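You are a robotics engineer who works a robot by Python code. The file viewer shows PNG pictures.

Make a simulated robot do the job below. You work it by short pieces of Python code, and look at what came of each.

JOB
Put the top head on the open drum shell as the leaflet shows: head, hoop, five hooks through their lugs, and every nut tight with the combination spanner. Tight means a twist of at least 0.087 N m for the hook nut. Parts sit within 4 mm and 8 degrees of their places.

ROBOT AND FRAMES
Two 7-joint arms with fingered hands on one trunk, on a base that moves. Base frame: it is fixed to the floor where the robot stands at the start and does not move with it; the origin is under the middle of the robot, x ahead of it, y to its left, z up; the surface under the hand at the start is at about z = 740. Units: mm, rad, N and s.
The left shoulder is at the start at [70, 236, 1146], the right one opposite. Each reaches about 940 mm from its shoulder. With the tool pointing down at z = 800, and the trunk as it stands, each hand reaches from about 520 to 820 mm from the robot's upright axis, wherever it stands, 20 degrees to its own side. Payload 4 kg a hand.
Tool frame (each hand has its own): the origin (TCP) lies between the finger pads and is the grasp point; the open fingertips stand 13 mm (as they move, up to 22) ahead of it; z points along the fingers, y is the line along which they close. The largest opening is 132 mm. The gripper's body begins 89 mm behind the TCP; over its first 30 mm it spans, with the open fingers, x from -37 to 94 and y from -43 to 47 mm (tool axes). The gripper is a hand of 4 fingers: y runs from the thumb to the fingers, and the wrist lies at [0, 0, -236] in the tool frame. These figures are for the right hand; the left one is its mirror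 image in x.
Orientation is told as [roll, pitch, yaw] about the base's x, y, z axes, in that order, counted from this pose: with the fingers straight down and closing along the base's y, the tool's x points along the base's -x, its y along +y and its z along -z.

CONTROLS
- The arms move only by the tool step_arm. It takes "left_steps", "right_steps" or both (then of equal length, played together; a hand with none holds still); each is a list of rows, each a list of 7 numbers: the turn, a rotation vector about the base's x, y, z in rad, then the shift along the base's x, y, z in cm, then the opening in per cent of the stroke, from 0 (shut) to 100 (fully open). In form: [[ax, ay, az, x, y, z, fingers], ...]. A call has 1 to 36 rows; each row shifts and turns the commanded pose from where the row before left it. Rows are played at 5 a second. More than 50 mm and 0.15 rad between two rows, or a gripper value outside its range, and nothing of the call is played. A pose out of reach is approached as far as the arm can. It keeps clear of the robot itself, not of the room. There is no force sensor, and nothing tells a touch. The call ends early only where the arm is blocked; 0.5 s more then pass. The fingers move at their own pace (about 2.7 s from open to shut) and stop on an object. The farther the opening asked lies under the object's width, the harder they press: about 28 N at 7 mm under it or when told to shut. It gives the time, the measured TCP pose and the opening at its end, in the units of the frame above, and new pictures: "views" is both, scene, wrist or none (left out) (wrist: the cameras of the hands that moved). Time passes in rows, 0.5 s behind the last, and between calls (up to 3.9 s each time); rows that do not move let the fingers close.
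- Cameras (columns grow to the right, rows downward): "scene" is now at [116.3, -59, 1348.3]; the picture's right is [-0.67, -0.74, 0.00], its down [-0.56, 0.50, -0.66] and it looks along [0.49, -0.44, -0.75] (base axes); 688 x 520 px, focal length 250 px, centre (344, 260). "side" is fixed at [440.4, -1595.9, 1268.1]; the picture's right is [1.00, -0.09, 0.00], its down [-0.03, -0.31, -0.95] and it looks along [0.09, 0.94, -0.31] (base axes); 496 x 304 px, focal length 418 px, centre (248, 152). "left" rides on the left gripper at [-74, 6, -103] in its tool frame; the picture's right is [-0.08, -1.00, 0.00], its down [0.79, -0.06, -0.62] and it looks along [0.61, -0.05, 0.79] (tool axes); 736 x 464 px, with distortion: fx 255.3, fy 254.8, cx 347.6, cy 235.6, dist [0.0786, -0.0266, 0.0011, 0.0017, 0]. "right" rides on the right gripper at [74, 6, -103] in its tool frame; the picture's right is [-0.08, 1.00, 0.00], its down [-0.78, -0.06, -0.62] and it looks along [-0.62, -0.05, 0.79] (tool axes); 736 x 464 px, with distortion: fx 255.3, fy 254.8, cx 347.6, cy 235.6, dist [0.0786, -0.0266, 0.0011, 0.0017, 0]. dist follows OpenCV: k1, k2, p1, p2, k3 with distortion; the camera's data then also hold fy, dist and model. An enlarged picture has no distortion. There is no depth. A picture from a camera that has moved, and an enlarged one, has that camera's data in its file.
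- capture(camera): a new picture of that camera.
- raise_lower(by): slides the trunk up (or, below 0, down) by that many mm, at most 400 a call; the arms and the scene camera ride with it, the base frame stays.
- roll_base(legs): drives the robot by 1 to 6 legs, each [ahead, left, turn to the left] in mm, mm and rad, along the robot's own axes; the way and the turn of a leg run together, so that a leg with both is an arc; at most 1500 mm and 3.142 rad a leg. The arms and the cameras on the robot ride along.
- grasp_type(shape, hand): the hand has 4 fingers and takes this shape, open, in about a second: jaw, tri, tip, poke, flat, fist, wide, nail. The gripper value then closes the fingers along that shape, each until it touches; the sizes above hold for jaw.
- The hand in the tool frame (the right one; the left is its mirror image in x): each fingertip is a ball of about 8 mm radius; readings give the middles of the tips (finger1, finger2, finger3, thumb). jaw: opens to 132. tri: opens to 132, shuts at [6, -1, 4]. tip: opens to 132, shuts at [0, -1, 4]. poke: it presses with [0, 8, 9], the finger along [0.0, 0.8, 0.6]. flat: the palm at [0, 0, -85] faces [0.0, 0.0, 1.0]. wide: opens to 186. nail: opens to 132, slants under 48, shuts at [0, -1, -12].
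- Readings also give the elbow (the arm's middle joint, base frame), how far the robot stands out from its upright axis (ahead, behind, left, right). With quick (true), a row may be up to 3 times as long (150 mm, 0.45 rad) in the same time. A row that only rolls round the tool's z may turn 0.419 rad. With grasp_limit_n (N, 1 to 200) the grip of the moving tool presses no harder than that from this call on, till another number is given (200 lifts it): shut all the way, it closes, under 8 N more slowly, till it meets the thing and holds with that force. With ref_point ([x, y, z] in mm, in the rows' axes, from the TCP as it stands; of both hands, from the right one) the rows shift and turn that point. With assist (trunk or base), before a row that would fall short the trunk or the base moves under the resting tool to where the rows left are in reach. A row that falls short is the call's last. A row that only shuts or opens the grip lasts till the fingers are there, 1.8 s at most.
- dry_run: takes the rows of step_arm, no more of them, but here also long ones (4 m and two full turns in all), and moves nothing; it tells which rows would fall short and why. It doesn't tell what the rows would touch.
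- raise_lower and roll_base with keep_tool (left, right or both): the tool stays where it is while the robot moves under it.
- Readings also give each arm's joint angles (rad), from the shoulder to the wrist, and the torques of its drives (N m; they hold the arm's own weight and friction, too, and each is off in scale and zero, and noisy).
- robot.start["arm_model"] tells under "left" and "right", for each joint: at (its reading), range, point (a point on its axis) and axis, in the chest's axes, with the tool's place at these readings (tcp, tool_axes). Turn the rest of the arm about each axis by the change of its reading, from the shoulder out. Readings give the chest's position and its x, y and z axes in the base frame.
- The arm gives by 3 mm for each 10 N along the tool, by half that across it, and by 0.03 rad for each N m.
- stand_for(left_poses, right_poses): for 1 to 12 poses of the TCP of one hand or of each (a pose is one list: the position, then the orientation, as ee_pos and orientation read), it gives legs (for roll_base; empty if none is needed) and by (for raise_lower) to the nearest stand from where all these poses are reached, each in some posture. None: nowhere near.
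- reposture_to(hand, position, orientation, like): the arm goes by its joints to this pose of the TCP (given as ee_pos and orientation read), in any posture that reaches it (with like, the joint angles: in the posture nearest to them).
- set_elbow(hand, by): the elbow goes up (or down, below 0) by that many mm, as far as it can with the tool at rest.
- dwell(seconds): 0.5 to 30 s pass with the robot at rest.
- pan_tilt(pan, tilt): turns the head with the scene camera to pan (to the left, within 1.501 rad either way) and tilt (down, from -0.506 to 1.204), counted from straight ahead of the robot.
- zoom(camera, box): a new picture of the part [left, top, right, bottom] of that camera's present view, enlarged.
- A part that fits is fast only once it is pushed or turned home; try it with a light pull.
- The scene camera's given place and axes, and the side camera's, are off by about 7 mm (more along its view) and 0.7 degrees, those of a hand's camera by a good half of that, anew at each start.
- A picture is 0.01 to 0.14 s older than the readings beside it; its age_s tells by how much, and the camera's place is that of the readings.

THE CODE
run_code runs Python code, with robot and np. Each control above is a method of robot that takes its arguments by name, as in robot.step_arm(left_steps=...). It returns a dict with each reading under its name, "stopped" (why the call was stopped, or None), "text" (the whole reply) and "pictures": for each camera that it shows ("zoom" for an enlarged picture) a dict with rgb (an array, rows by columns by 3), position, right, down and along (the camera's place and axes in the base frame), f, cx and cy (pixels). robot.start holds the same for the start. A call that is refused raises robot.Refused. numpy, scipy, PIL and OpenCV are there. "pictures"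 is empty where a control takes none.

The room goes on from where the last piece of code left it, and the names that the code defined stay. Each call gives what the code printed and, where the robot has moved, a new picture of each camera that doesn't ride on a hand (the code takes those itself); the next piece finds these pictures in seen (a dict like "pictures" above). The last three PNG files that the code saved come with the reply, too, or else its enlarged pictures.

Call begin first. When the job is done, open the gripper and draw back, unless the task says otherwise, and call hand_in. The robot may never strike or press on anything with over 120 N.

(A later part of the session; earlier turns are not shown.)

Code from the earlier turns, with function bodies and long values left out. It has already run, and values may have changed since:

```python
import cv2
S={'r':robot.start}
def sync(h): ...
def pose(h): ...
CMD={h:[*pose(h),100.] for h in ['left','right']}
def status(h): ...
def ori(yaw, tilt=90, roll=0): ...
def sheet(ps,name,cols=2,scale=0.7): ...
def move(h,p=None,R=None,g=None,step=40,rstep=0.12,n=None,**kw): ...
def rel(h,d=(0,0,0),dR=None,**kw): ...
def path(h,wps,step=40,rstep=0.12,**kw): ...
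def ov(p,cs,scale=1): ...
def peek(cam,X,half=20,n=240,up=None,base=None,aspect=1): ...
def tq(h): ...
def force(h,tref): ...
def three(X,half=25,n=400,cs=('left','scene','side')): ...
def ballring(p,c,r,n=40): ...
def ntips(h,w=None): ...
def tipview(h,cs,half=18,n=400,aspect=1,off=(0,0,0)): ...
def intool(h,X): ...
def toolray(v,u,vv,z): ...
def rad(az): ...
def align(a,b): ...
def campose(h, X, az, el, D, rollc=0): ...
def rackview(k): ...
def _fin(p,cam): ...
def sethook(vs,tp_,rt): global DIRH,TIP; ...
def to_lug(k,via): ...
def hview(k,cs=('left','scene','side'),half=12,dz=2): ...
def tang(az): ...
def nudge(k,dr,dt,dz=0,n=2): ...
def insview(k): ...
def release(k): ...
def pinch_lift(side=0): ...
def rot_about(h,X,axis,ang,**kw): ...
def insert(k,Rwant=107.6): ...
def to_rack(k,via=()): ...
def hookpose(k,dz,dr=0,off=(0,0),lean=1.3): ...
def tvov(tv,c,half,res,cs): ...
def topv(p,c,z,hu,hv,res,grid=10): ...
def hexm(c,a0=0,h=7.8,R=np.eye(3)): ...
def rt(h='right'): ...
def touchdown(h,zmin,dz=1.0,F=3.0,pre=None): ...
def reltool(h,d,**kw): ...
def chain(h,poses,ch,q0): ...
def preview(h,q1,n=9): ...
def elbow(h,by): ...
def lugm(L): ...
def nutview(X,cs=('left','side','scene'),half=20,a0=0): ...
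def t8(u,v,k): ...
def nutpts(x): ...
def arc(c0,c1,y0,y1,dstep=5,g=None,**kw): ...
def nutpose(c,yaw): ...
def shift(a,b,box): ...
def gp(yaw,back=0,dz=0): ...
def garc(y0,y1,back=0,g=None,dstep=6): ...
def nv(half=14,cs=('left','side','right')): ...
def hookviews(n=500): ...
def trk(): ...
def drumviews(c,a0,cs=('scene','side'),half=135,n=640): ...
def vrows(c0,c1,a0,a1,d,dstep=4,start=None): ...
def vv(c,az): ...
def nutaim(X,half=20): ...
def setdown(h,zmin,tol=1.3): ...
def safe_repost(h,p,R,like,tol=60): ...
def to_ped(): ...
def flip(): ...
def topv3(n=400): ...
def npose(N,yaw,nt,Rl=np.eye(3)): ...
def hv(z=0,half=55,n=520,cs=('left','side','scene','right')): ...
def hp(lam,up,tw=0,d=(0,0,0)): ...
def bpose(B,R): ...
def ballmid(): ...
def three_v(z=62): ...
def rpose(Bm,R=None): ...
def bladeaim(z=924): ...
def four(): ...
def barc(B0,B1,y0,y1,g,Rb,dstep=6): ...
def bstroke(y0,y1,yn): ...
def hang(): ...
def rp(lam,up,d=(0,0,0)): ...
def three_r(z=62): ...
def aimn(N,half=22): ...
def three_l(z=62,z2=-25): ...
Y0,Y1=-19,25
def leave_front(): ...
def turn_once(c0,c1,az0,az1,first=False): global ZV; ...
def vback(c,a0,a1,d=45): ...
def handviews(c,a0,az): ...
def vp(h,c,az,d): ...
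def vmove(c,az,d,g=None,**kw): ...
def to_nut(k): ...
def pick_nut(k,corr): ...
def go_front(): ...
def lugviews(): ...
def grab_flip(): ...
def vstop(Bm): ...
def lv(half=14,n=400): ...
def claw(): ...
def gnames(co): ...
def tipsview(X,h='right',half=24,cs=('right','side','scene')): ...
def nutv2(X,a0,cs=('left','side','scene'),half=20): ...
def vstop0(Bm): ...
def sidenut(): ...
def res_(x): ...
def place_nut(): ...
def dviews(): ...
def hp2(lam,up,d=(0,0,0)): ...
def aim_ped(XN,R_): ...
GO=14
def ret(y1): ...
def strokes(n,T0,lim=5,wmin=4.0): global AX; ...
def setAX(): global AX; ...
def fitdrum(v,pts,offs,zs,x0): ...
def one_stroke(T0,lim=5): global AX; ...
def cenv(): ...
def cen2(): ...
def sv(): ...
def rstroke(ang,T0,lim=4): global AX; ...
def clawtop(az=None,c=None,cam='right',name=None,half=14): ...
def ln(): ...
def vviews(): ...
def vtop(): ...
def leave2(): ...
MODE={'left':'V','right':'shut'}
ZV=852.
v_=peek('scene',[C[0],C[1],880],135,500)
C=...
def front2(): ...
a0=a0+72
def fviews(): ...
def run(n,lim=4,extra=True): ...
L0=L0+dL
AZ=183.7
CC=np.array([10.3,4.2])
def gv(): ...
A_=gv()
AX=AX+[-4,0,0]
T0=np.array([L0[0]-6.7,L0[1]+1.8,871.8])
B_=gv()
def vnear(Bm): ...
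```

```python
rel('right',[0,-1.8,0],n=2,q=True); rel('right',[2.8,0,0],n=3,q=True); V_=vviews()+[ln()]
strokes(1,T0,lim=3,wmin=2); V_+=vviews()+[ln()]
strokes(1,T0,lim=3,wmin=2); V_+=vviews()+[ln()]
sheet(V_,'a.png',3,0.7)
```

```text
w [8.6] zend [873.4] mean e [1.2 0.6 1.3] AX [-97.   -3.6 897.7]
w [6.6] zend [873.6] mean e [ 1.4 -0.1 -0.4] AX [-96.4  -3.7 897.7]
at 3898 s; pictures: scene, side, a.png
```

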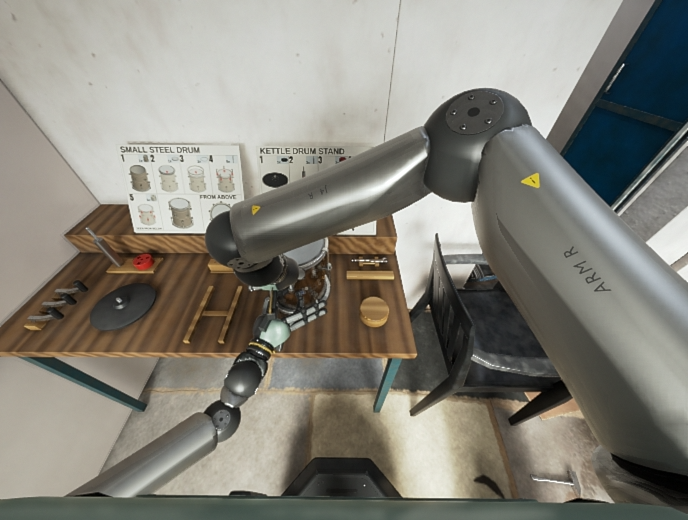

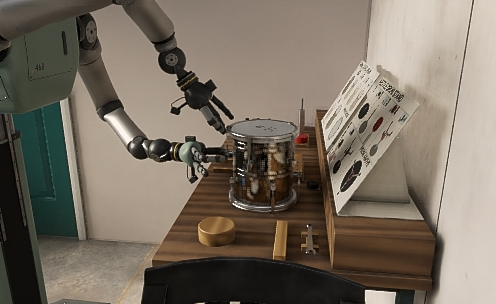

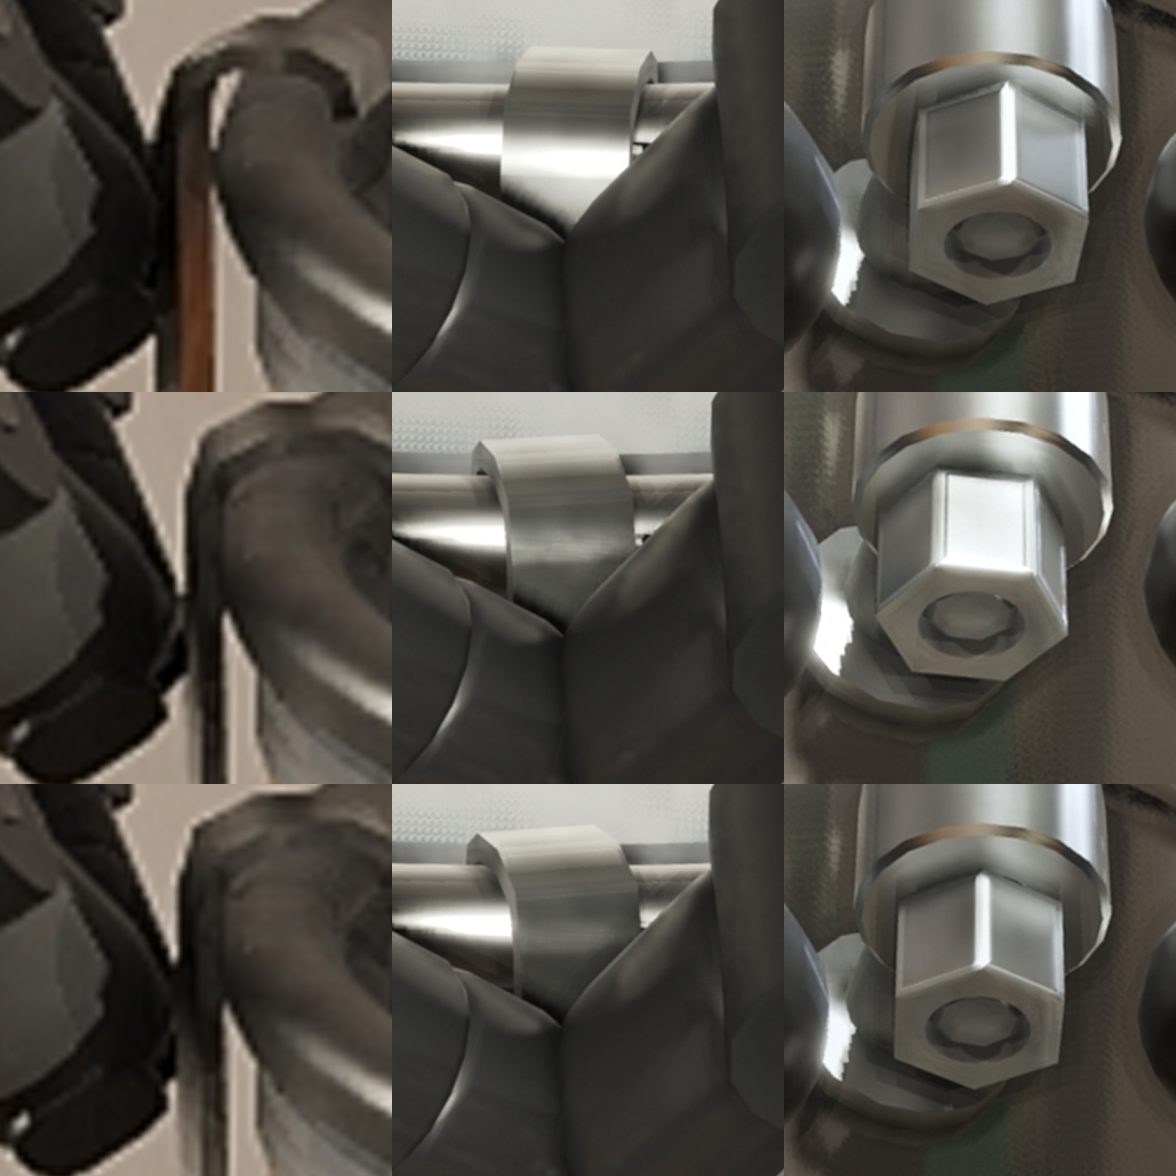

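```python
def twist(im):
    g=cv2.GaussianBlur(cv2.cvtColor(im,cv2.COLOR_RGB2GRAY),(0,0),1.5).astype(float); ys=np.full(560,np.nan)
    for x_ in range(560):
        col=g[:,x_]; d=np.where((col[:-10]<55)&(col[10:]>col[:-10]+35))[0]
        if len(d):
            y=d[0]; seg=np.diff(col[y:y+20]); ys[x_]=y+np.argmax(seg)
    base_=np.nanmedian(np.r_[ys[10:70],ys[490:550]]); m=np.where(ys<base_-22)[0]
    if len(m)<80: return np.nan,np.nan,np.nan
    runs=np.split(m,np.where(np.diff(m)>6)[0]+1); m=max(runs,key=len); k=int(len(m)*0.18); mm=m[k:-k]
    a,b=np.polyfit(mm,ys[mm],1)
    hs=np.r_[np.arange(10,70),np.arange(490,550)]; hs=hs[np.isfinite(ys[hs])]; ah=np.polyfit(hs,ys[hs],1)[0]
    return -np.degrees(np.arctan(a)),-np.degrees(np.arctan(ah)),(m.mean()-280)/20
vtop(); im_=clawtop(); print(twist(im_))
def square(target=-1.0,lim=4,ystart=25):
    # grip the nut at the anticlockwise end, turn it back in steps until the claw is square; keeps the grip
    global AX
    e_=T0-pose('left')[0]; AX=AX+np.clip(e_*[0.4,0.4,0.6],-1.3,1.3)+[0,0,0.3]
    path('left',[(*gp(Y0,4),GO,1)]+garc(Y0,ystart,4,GO,dstep=7.5)+[(*gp(ystart,1.5),GO,1),(*gp(ystart),GO,1),(None,None,GO,1)],q=True)
    path('left',[(None,None,0,1),(None,None,0,2)],q=True,grasp_limit_n=lim); y=ystart
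    for i in range(12):
        im=clawtop(); t=twist(im); print('yaw %.1f twist %.1f (hoop %.1f) x %.1f w %.1f'%(y,*t,S['r']['left_grip_width']))
        err=t[0]-target
        if not np.isfinite(err) or abs(err)<1.5: break
        y1=float(np.clip(y-np.clip(0.8*err,-10,10),Y0-3,Y1+3))
        if y1==y: break
        path('left',garc(y,y1,0,0),q=True); y=y1
    return y,im
YS,im2=square()
sheet([im_,im2,ln()],'a.png',3,0.7)
```

```text
(np.float64(16.869031216016253), np.float64(-0.2611982164790167), np.float64(-4.125))
yaw 25.0 twist 15.7 (hoop -1.1) x -3.0 w 6.3
yaw 15.0 twist 15.5 (hoop -1.8) x -1.9 w 6.0
yaw 5.0 twist 11.6 (hoop -1.7) x -1.9 w 5.9
yaw -5.0 twist 1.1 (hoop -1.8) x -0.3 w 5.9
yaw -6.7 twist -4.2 (hoop -1.8) x 0.9 w 6.4
yaw -4.1 twist -4.8 (hoop -0.4) x -1.0 w 6.7
yaw -1.1 twist -4.1 (hoop -0.5) x -1.0 w 7.2
yaw 1.4 twist -3.6 (hoop -0.4) x -1.2 w 7.3
yaw 3.5 twist -2.9 (hoop -0.4) x -1.4 w 7.3
yaw 5.0 twist -1.6 (hoop -0.5) x -1.4 w 7.3
at 3911 s; pictures: scene, side, a.png
```

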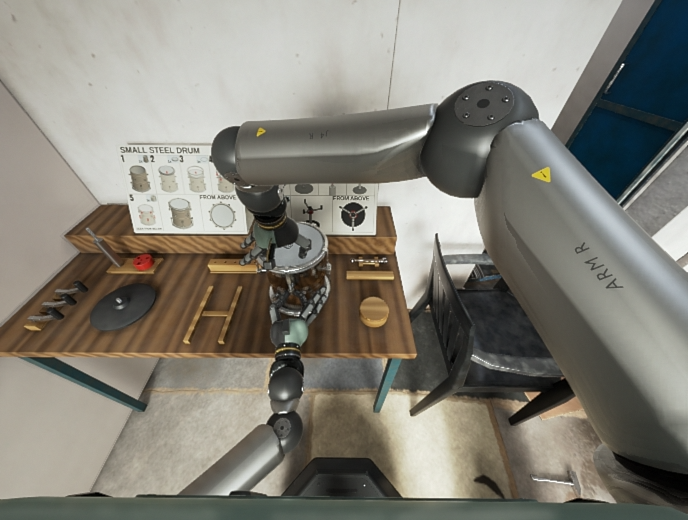

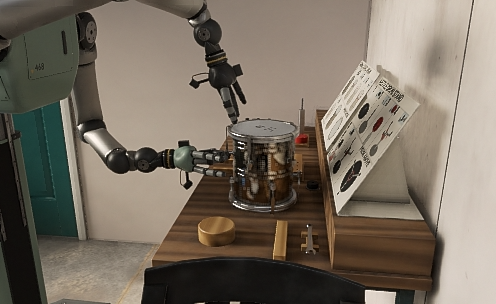

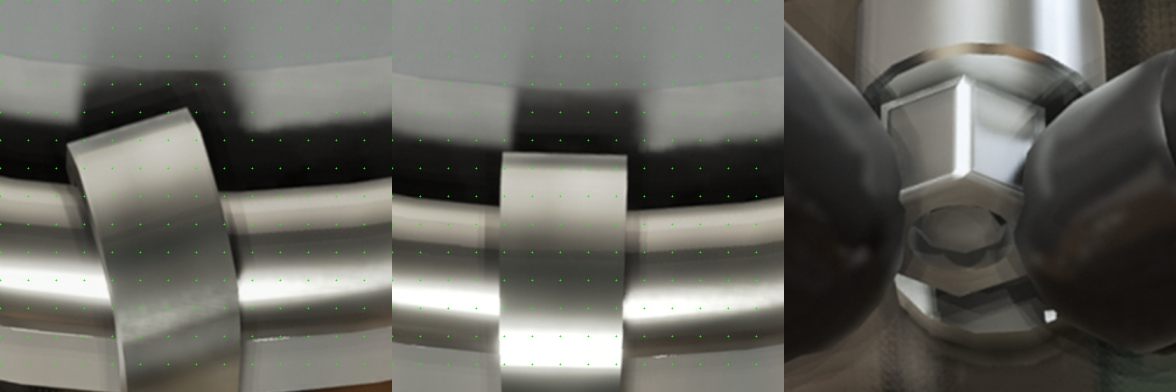

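```python
def overclaw(du=0,dv=0):
    sync('right'); move('right',g=0,n=8,q=True,grasp_limit_n=4)
    X=np.r_[CC,0]+rad(AZ)*99.5
    move('right',[X[0]-1+du,X[1]-6+dv,983],ori(AZ-180,72,0),step=10)
def pviews():
    X=np.r_[CC,966]+rad(AZ)*99.5; return [peek('side',X,16,560),peek('right',X,16,560)]
overclaw(0,1); sheet(pviews()+[ln()],'a.png',3,0.8)
```

```text
right pos [-89.6  -8.4 983.9] rpy [  0.2 -17.9   3.5] w 0.2 | err [ 0.4 -1.1  0.9] [ 0.2  0.1 -0.1] g 0 q [ 1.95 -0.2  -1.89  1.34 -1.24  0.14  1.49] t 3915.5
at 3915 s; pictures: scene, side, a.png
```

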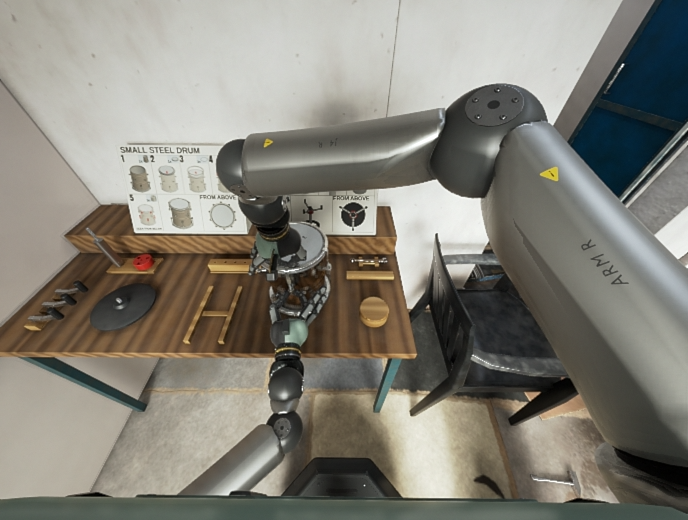

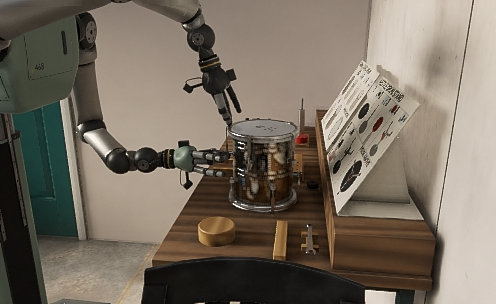

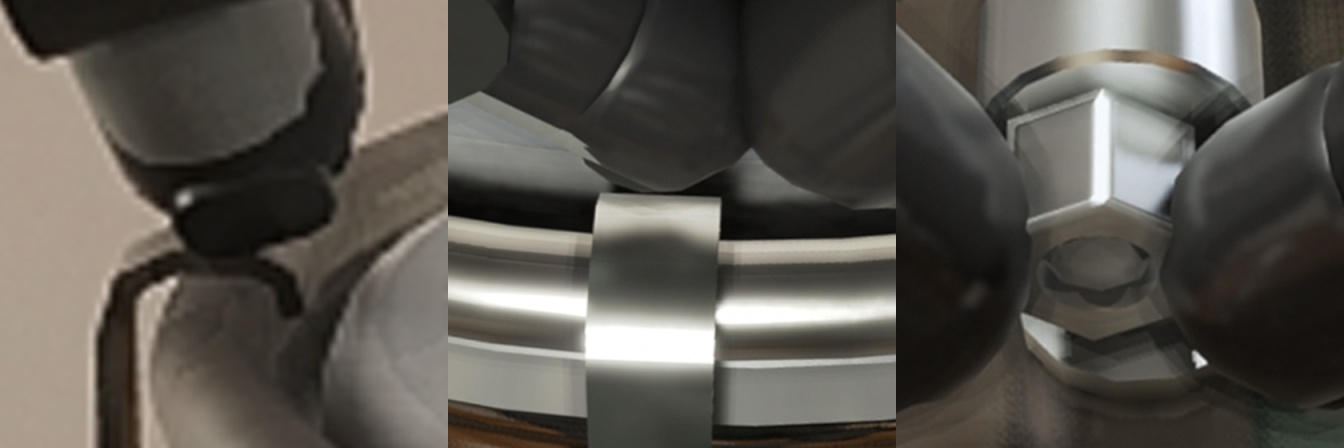

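```python
def press(F=8,maxd=9):
    t1=tq('right'); z0=CMD['right'][0][2]
    while z0-CMD['right'][0][2]<maxd:
        rel('right',[0,0,-1],n=1,q=True); f=force('right',t1); print('%.1f f %.1f'%(pose('right')[0][2],f[2]),end=' | ')
        if f[2]>F-1.3: break
    print()
rot_about('right',ntips('right')[0]-[0,0,8],rad(AZ-180),-6,q=True)
press(); sheet(pviews()+[ln()],'a.png',3,0.8)
```

```text
983.1 f 0.9 | 982.3 f 1.1 | 982.0 f 2.1 | 981.8 f 4.4 | 980.5 f 5.3 | 980.4 f 6.3 | 980.1 f 7.5 |
at 3920 s; pictures: scene, side, a.png
```

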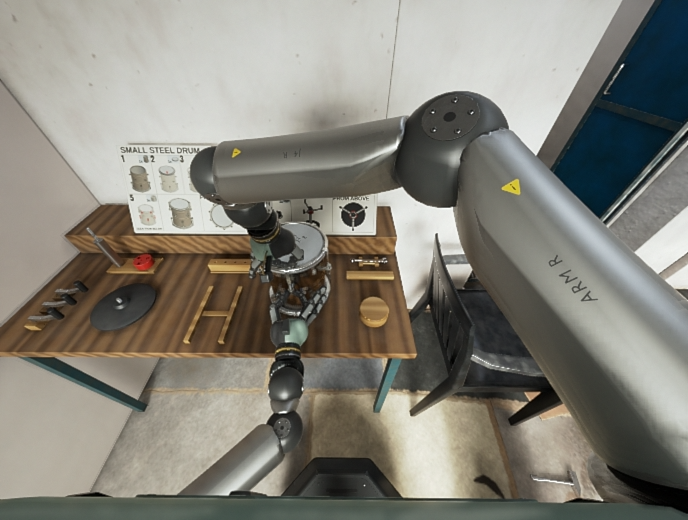

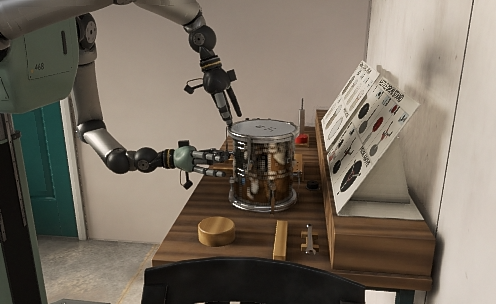

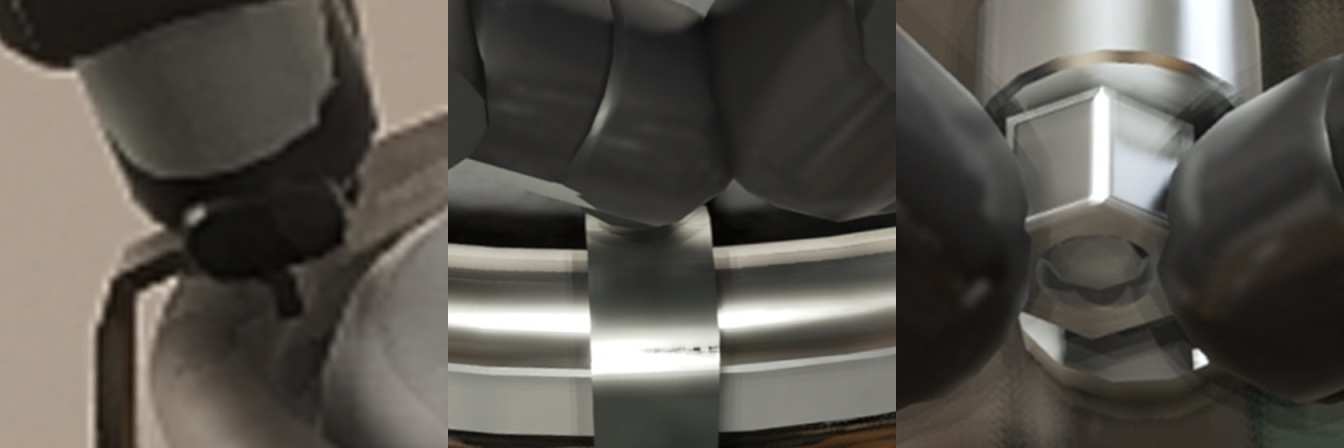

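```python
path('left',garc(YS,Y1,0,0),q=True); V_=pviews()+[ln()]
path('left',[(None,None,GO,1),(None,None,GO,1)]+ret(Y1),q=True)
T0=np.array([L0[0]-6.5,L0[1]+1.2,871.6])
strokes(1,T0,lim=4,wmin=2); V_+=pviews()+[ln()]
strokes(1,T0,lim=4,wmin=2); V_+=pviews()+[ln()]
sheet(V_,'a.png',3,0.7)
```

```text
w [6.3] zend [872.4] mean e [ 0.  -1.4  0.2] AX [-97.   -3.9 897.6]
w [4.3] zend [871.5] mean e [-0.1 -0.8 -0.2] AX [-97.   -4.2 897.8]
at 3938 s; pictures: scene, side, a.png
```

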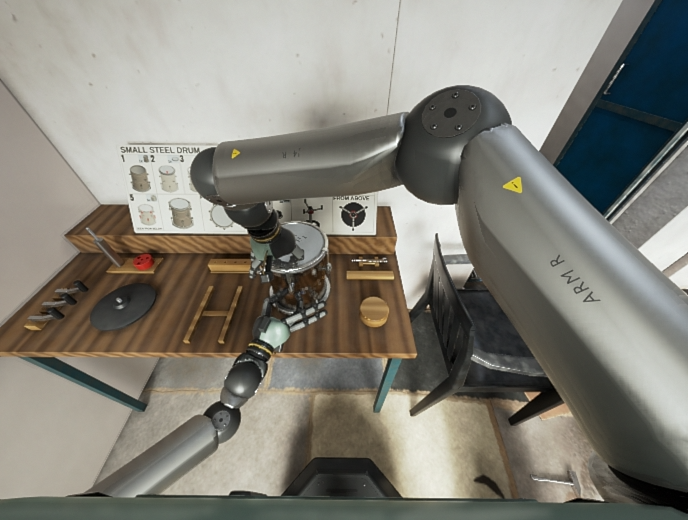

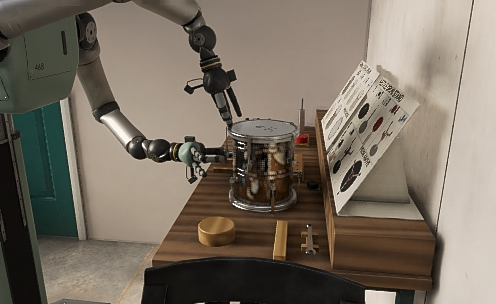

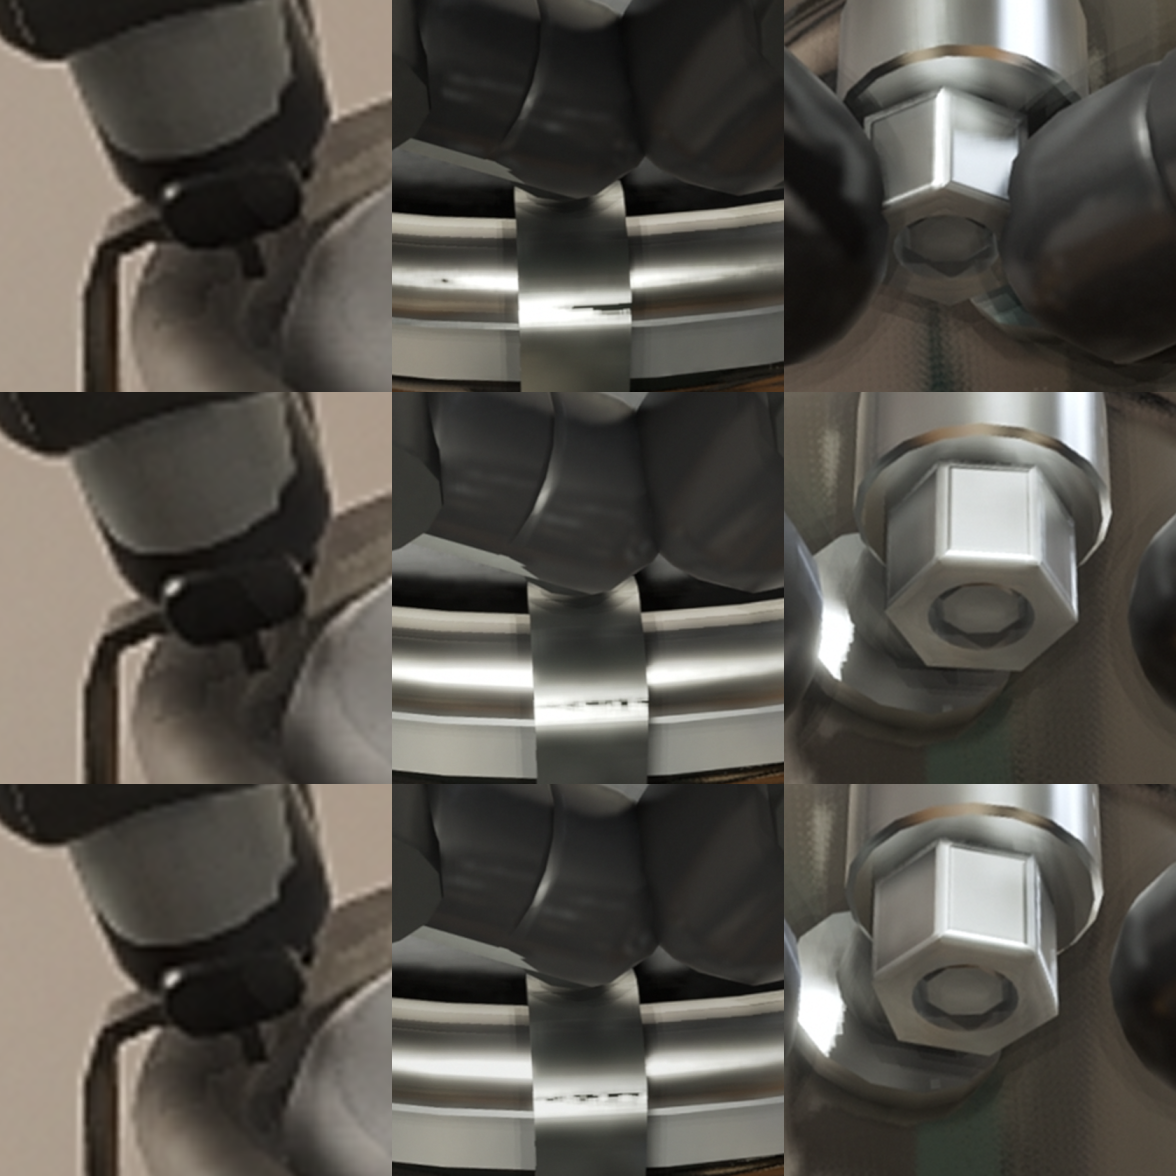

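```python
V_=run(2,4)
def unpress():
    rel('right',[0,0,14],n=3,q=True); sync('right'); move('right',*rpose([L0[0]+25,L0[1],992],ori(AZ-180,72,0)),g=45,step=10,rstep=0.08,q=True)
unpress(); im_=clawtop(); print(twist(im_))
sheet([cv2.resize(v['rgb'],(400,400)) for v in V_]+fviews(),'a.png',5,0.95)
```

```text
AX [-96.6  -4.7 898.5] [-102.    -0.8  871.2]
(np.float64(2.6072101444799247), np.float64(-0.8896801181141765), np.float64(-0.8))
at 3954 s; pictures: scene, side, a.png
```

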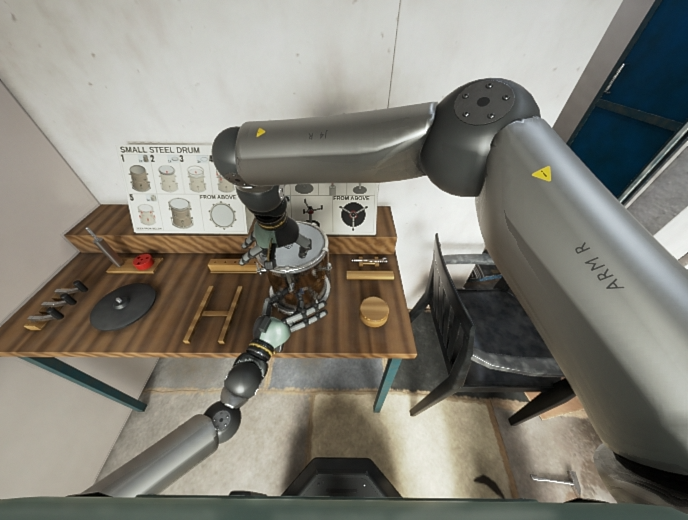

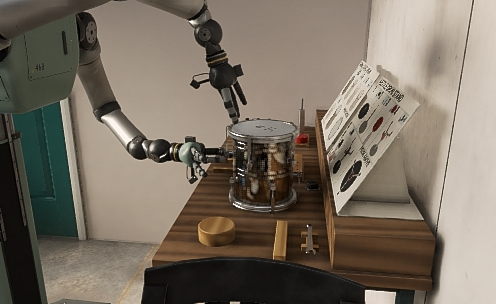

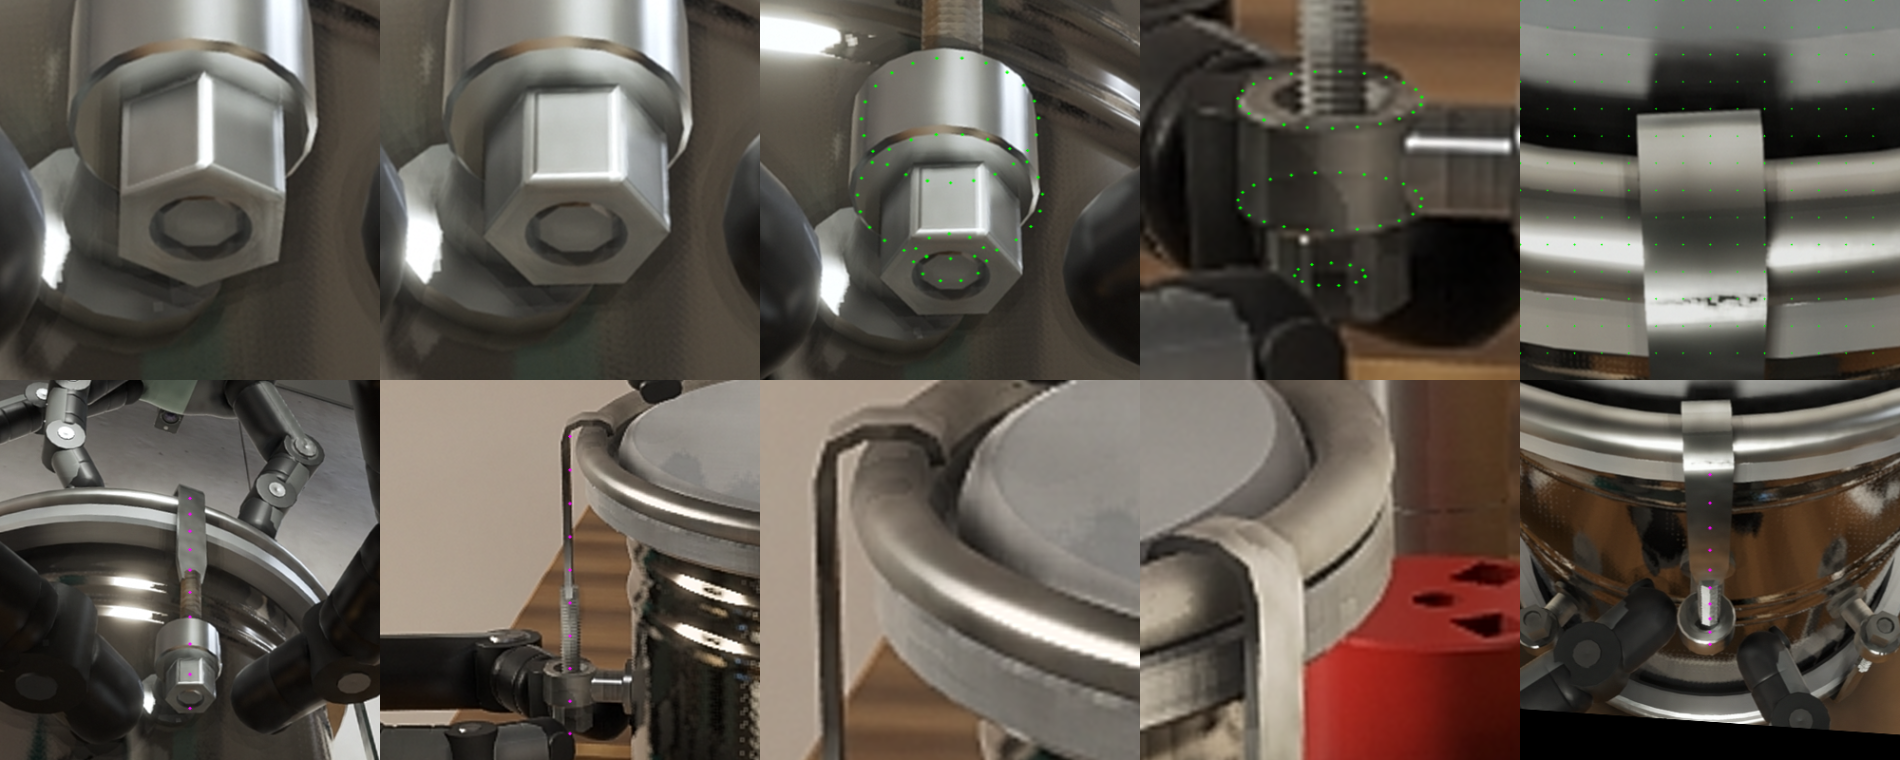

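```python
def to_turn():
    global MODE,ZV,v_
    sync('left'); sync('right'); reltool('left',[0,0,-45],step=15,q=True)
    leave2()
    v_=peek('scene',[C[0],C[1],880],135,500)
    MODE={'left':'shut','right':'V'}; ZV=852.
    vmove(C,110,70,step=30,rstep=0.1,grasp_limit_n=200,q=True)
    vmove(C,110,45,n=4,q=True)
    vback(C,110,a0-109)
    vmove(C,a0-109,20,step=12,q=True)
    sheet(drumviews(C,a0,cs=('scene',),n=400)+handviews(C,a0,a0-109),'a.png',3,0.85)
C=np.array([10.0,4.2]); a0=183.2
to_turn()
```

```text
q [ 0.05  1.37 -1.26  2.23  1.02  0.13 -0.8 ] e 0.0 dev 11
left pos [-200.4  110.6  949.2] rpy [176.8  85.9 -28.4] w 39.6 | err [-0.4  0.6 -0.8] [-0.3 -0.  -0.2] g 31 q [-0.01  1.38 -1.21  2.23  1.02  0.14 -0.8 ] t 3961.1
base (array([-554.391, -135.344]), np.float64(-0.14323944878270595))
left pos [ -70.1  248.9 1000. ] rpy [  0.   50.2 109.9] w 39.2 | err [0. 0. 0.] [0. 0. 0.] g 31 q [-0.14  1.96 -0.34  1.82 -0.23  0.87 -0.48] t 3965.6
right pos [ -31.6 -220.3  998.5] rpy [  0.4 -37.9  49.9] w 39.0 | err [0. 0. 0.] [0. 0. 0.] g 31 q [ 2.01  0.89 -2.02  2.23 -0.72 -0.13  0.43] t 3965.6
q [ 1.23  1.57 -1.24  1.75 -1.02  0.71 -0.83] e 0.0 dev 45
left pos [ -71.   250.9 1000. ] rpy [ -0.1  50.  110. ] w 39.2 | err [-1.   0.9  0. ] [ 0.  -0.   0.1] g 31 q [ 0.86  1.58 -0.88  1.76 -1.    0.72 -0.83] t 3969.5
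at 3977 s; pictures: scene, side, a.png
```

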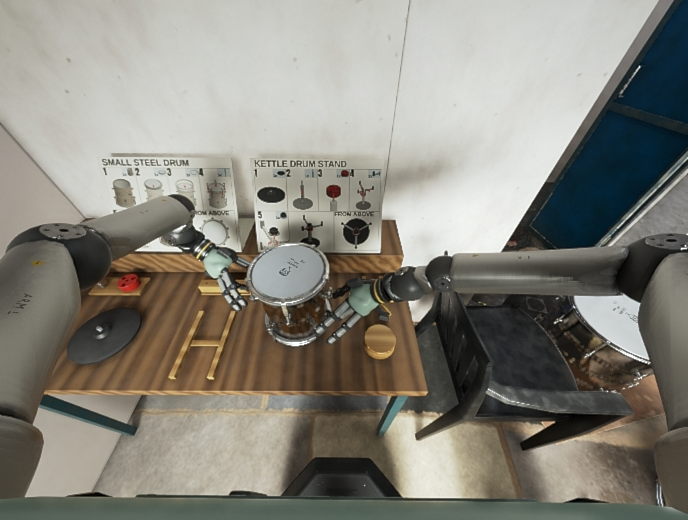

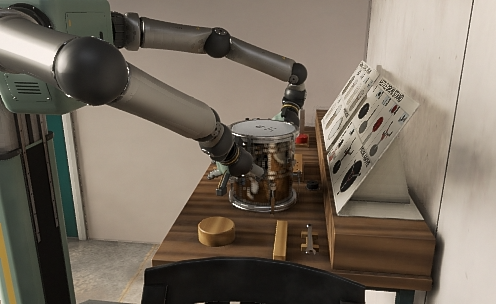

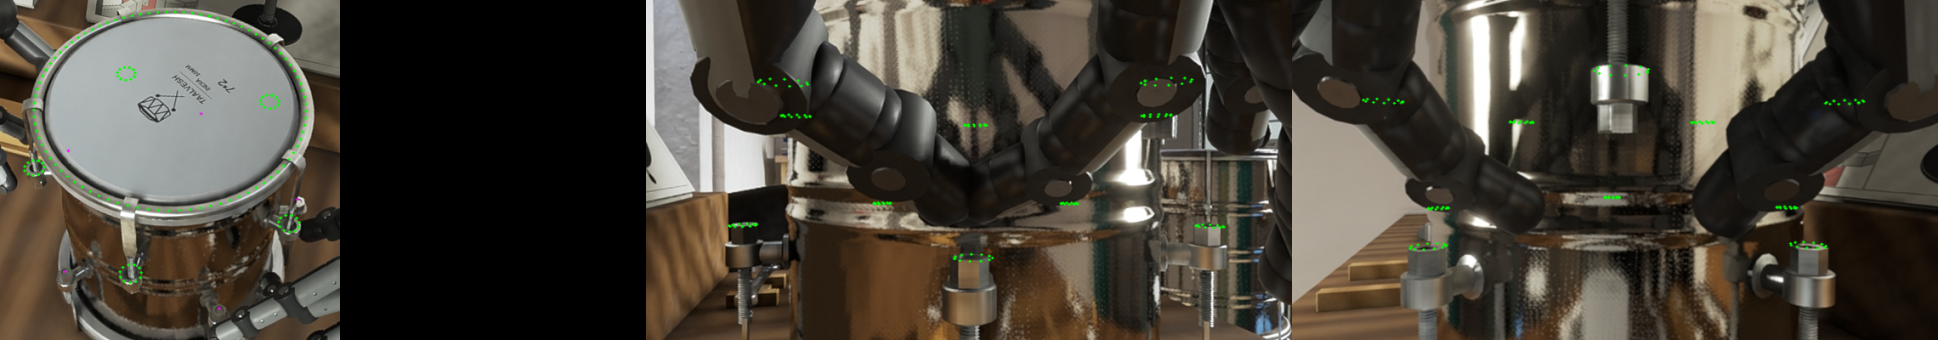

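```python
def hold1(C1):
    global C,a0,MODE,ZV
    az=a0-109; ims=turn_once(C,np.array(C1,float),az,az+38); C=np.array(C1,float)+[1,0]; a0=a0-72+37.2; vback(C,az+38,a0-72.5)
    MODE={'left':'V','right':'shut'}; ZV=852.
    vmove(C,a0-72.5,45,n=8,grasp_limit_n=200,q=True); vmove(C,a0-72.5,20,step=12,q=True)
    sheet(drumviews(C,a0,cs=('scene',),n=400)+handviews(C,a0,a0-72.5),'a.png',3,0.85)
hold1([4.5,2.6])
```

```text
at 3996 s; pictures: scene, side, a.png
```

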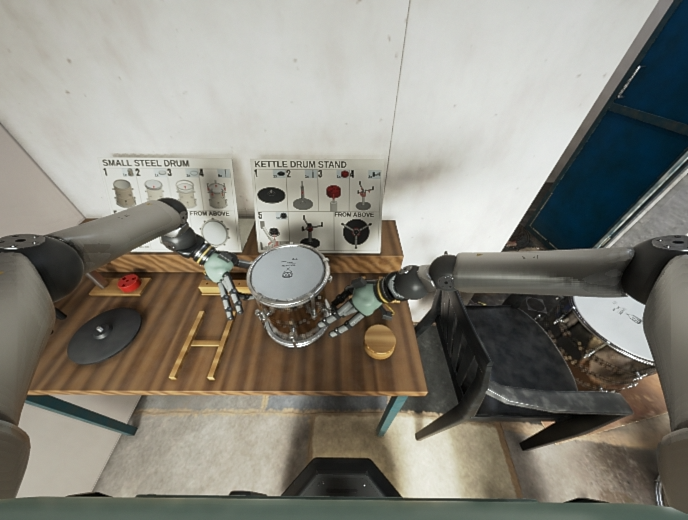

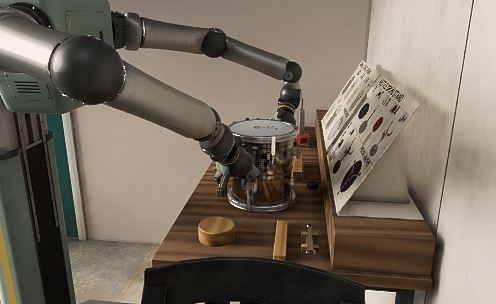

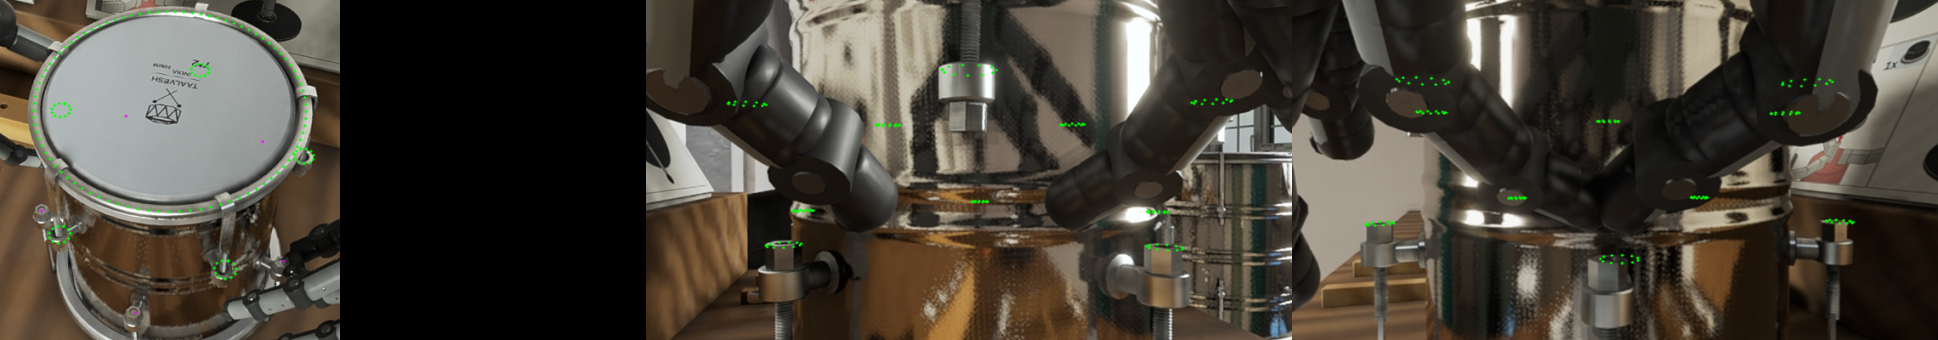

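```python
def hold2(C1,target=182.5):
    global C,a0,L0,AZ,CC,v_
    az=a0-72.3; d=target-a0+2.5; ims=turn_once(C,np.array(C1,float),az,az+d); C=np.array(C1,float)+[4,1.5]; a0=target
    v_=peek('scene',[C[0],C[1],880],135,500)
    sheet(drumviews(C,a0,cs=('scene',),n=400)+handviews(C,a0,az+d),'b.png',3,0.85)
    L0=np.r_[C,888.6]+rad(a0)*106.3; AZ=a0; CC=C.copy(); print(L0)
C=np.array([4.7,2.6]); a0=147.9
hold2([1.5,1.5]); front2(); sheet(fviews(),'a.png',4,1); print(twist(clawtop()))
```

```text
[-100.699   -1.637  888.6  ]
base (array([-654.435, -147.726]), np.float64(0.08594366926962356))
left pos [-177.1  159.6  903.6] rpy [  0.4  50.  112.3] w 40.9 | err [0. 0. 0.] [0. 0. 0.] g 31 q [ 0.87  1.53 -1.21  1.93 -0.63  0.48 -0.69] t 4015.9
right pos [ -89.3 -302.2 1029.9] rpy [  0.  -35.   54.9] w 27.4 | err [0. 0. 0.] [0. 0. 0.] g 22 q [ 2.12  0.97 -2.08  2.04 -0.77  0.17  0.18] t 4015.9
q [-0.28  1.33 -0.88  2.23  0.93  0.15 -0.82] e 0.0 dev 6
left pos [-200.3  108.5  949.8] rpy [178.4  86.  -26.5] w 19.8 | err [-0.3 -1.5 -0.2] [-0.1  0.1  0.1] g 15 q [-0.28  1.34 -0.89  2.24  0.94  0.15 -0.82] t 4021.3
right pos [-77.4   0.3 996.6] rpy [ -0.3 -17.9   2.5] w 58.6 | err [-0.3  1.   0.4] [-0.3  0.1 -0. ] g 45 q [ 1.99 -0.26 -1.94  1.24 -1.22  0.22  1.48] t 4027.6
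(np.float64(-3.1321204693405895), np.float64(-0.02521331126748058), np.float64(-4.675))
at 4028 s; pictures: scene, side, b.png, a.png
```

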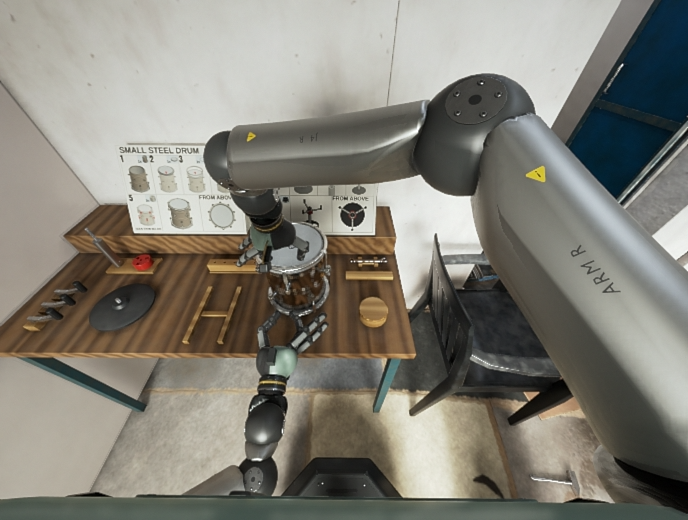

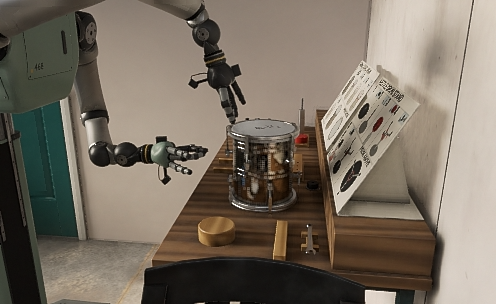

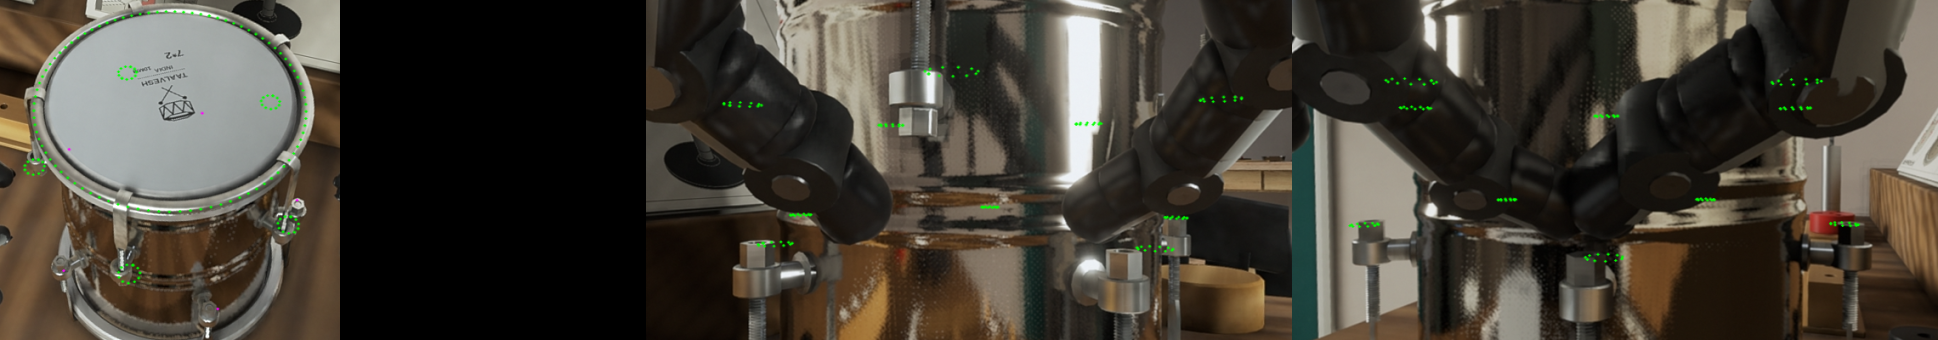

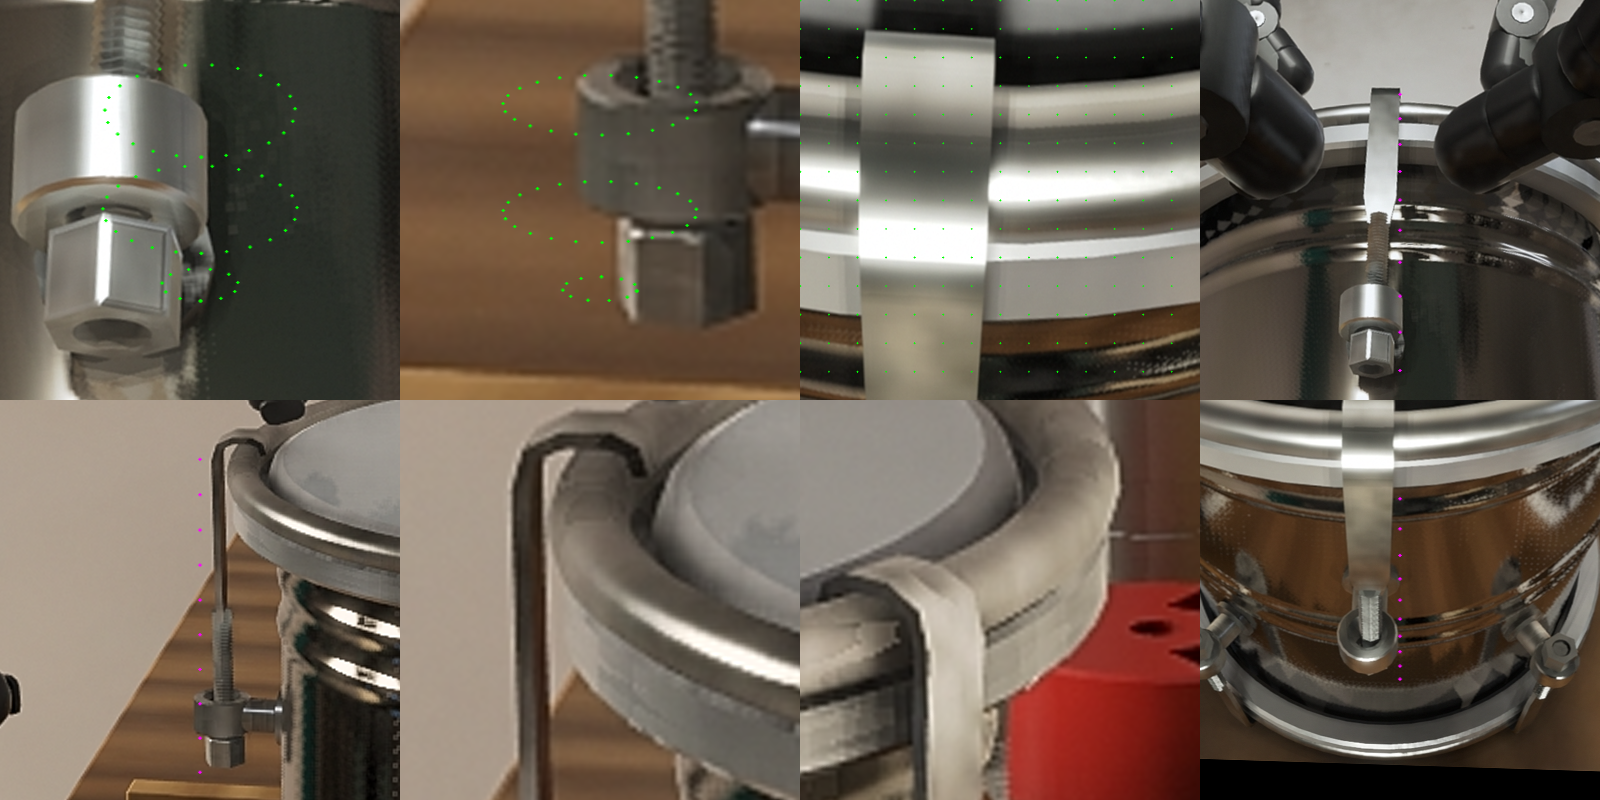

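```python
L0=np.array([-95.8,5.8,888.6]); AZ=178.7; CC=np.array([10.5,3.4])
def straddle(v,z=940):
    sync('right'); R_=ori(AZ-180,55,0)
    path('right',[(*rpose([L0[0]-22,v,990],R_),16),(*rpose([L0[0]-20,v,z+12],R_),16)],step=15,rstep=0.08,q=True,grasp_limit_n=4)
    sync('right'); path('right',[(*rpose([L0[0]-1.5,v,z],R_),16,3)])
def lviews():
    Ln=[[L0+[0,0,z] for z in range(-20,80,10)]]
    return [ov(peek('right',L0+[0,0,35],48,640,aspect=0.5),Ln),ov(peek('left',L0+[0,0,30],50,640,aspect=0.5),Ln),peek('side',L0+[0,0,50],30,640,aspect=0.5)]
straddle(L0[1]-1.4); V_=lviews()
move('right',g=8,n=3); V_+=lviews()
sheet(V_,'a.png',6,1)
```

```text
right pos [-98.3   5.1 943.2] rpy [  0.2 -35.1  -1.4] w 21.1 | err [ 1.5 -0.3 -0.4] [ 0.2 -0.1  0. ] g 16 q [ 1.94 -0.33 -2.01  1.49 -1.2  -0.2   1.86] t 4030.4
right pos [-98.6   5.  943.4] rpy [  0.2 -35.1  -1.4] w 10.4 | err [ 1.2 -0.5 -0.2] [ 0.2 -0.1  0. ] g 8 q [ 1.94 -0.33 -2.01  1.5  -1.2  -0.2   1.86] t 4031.9
at 4032 s; pictures: scene, side, a.png
```

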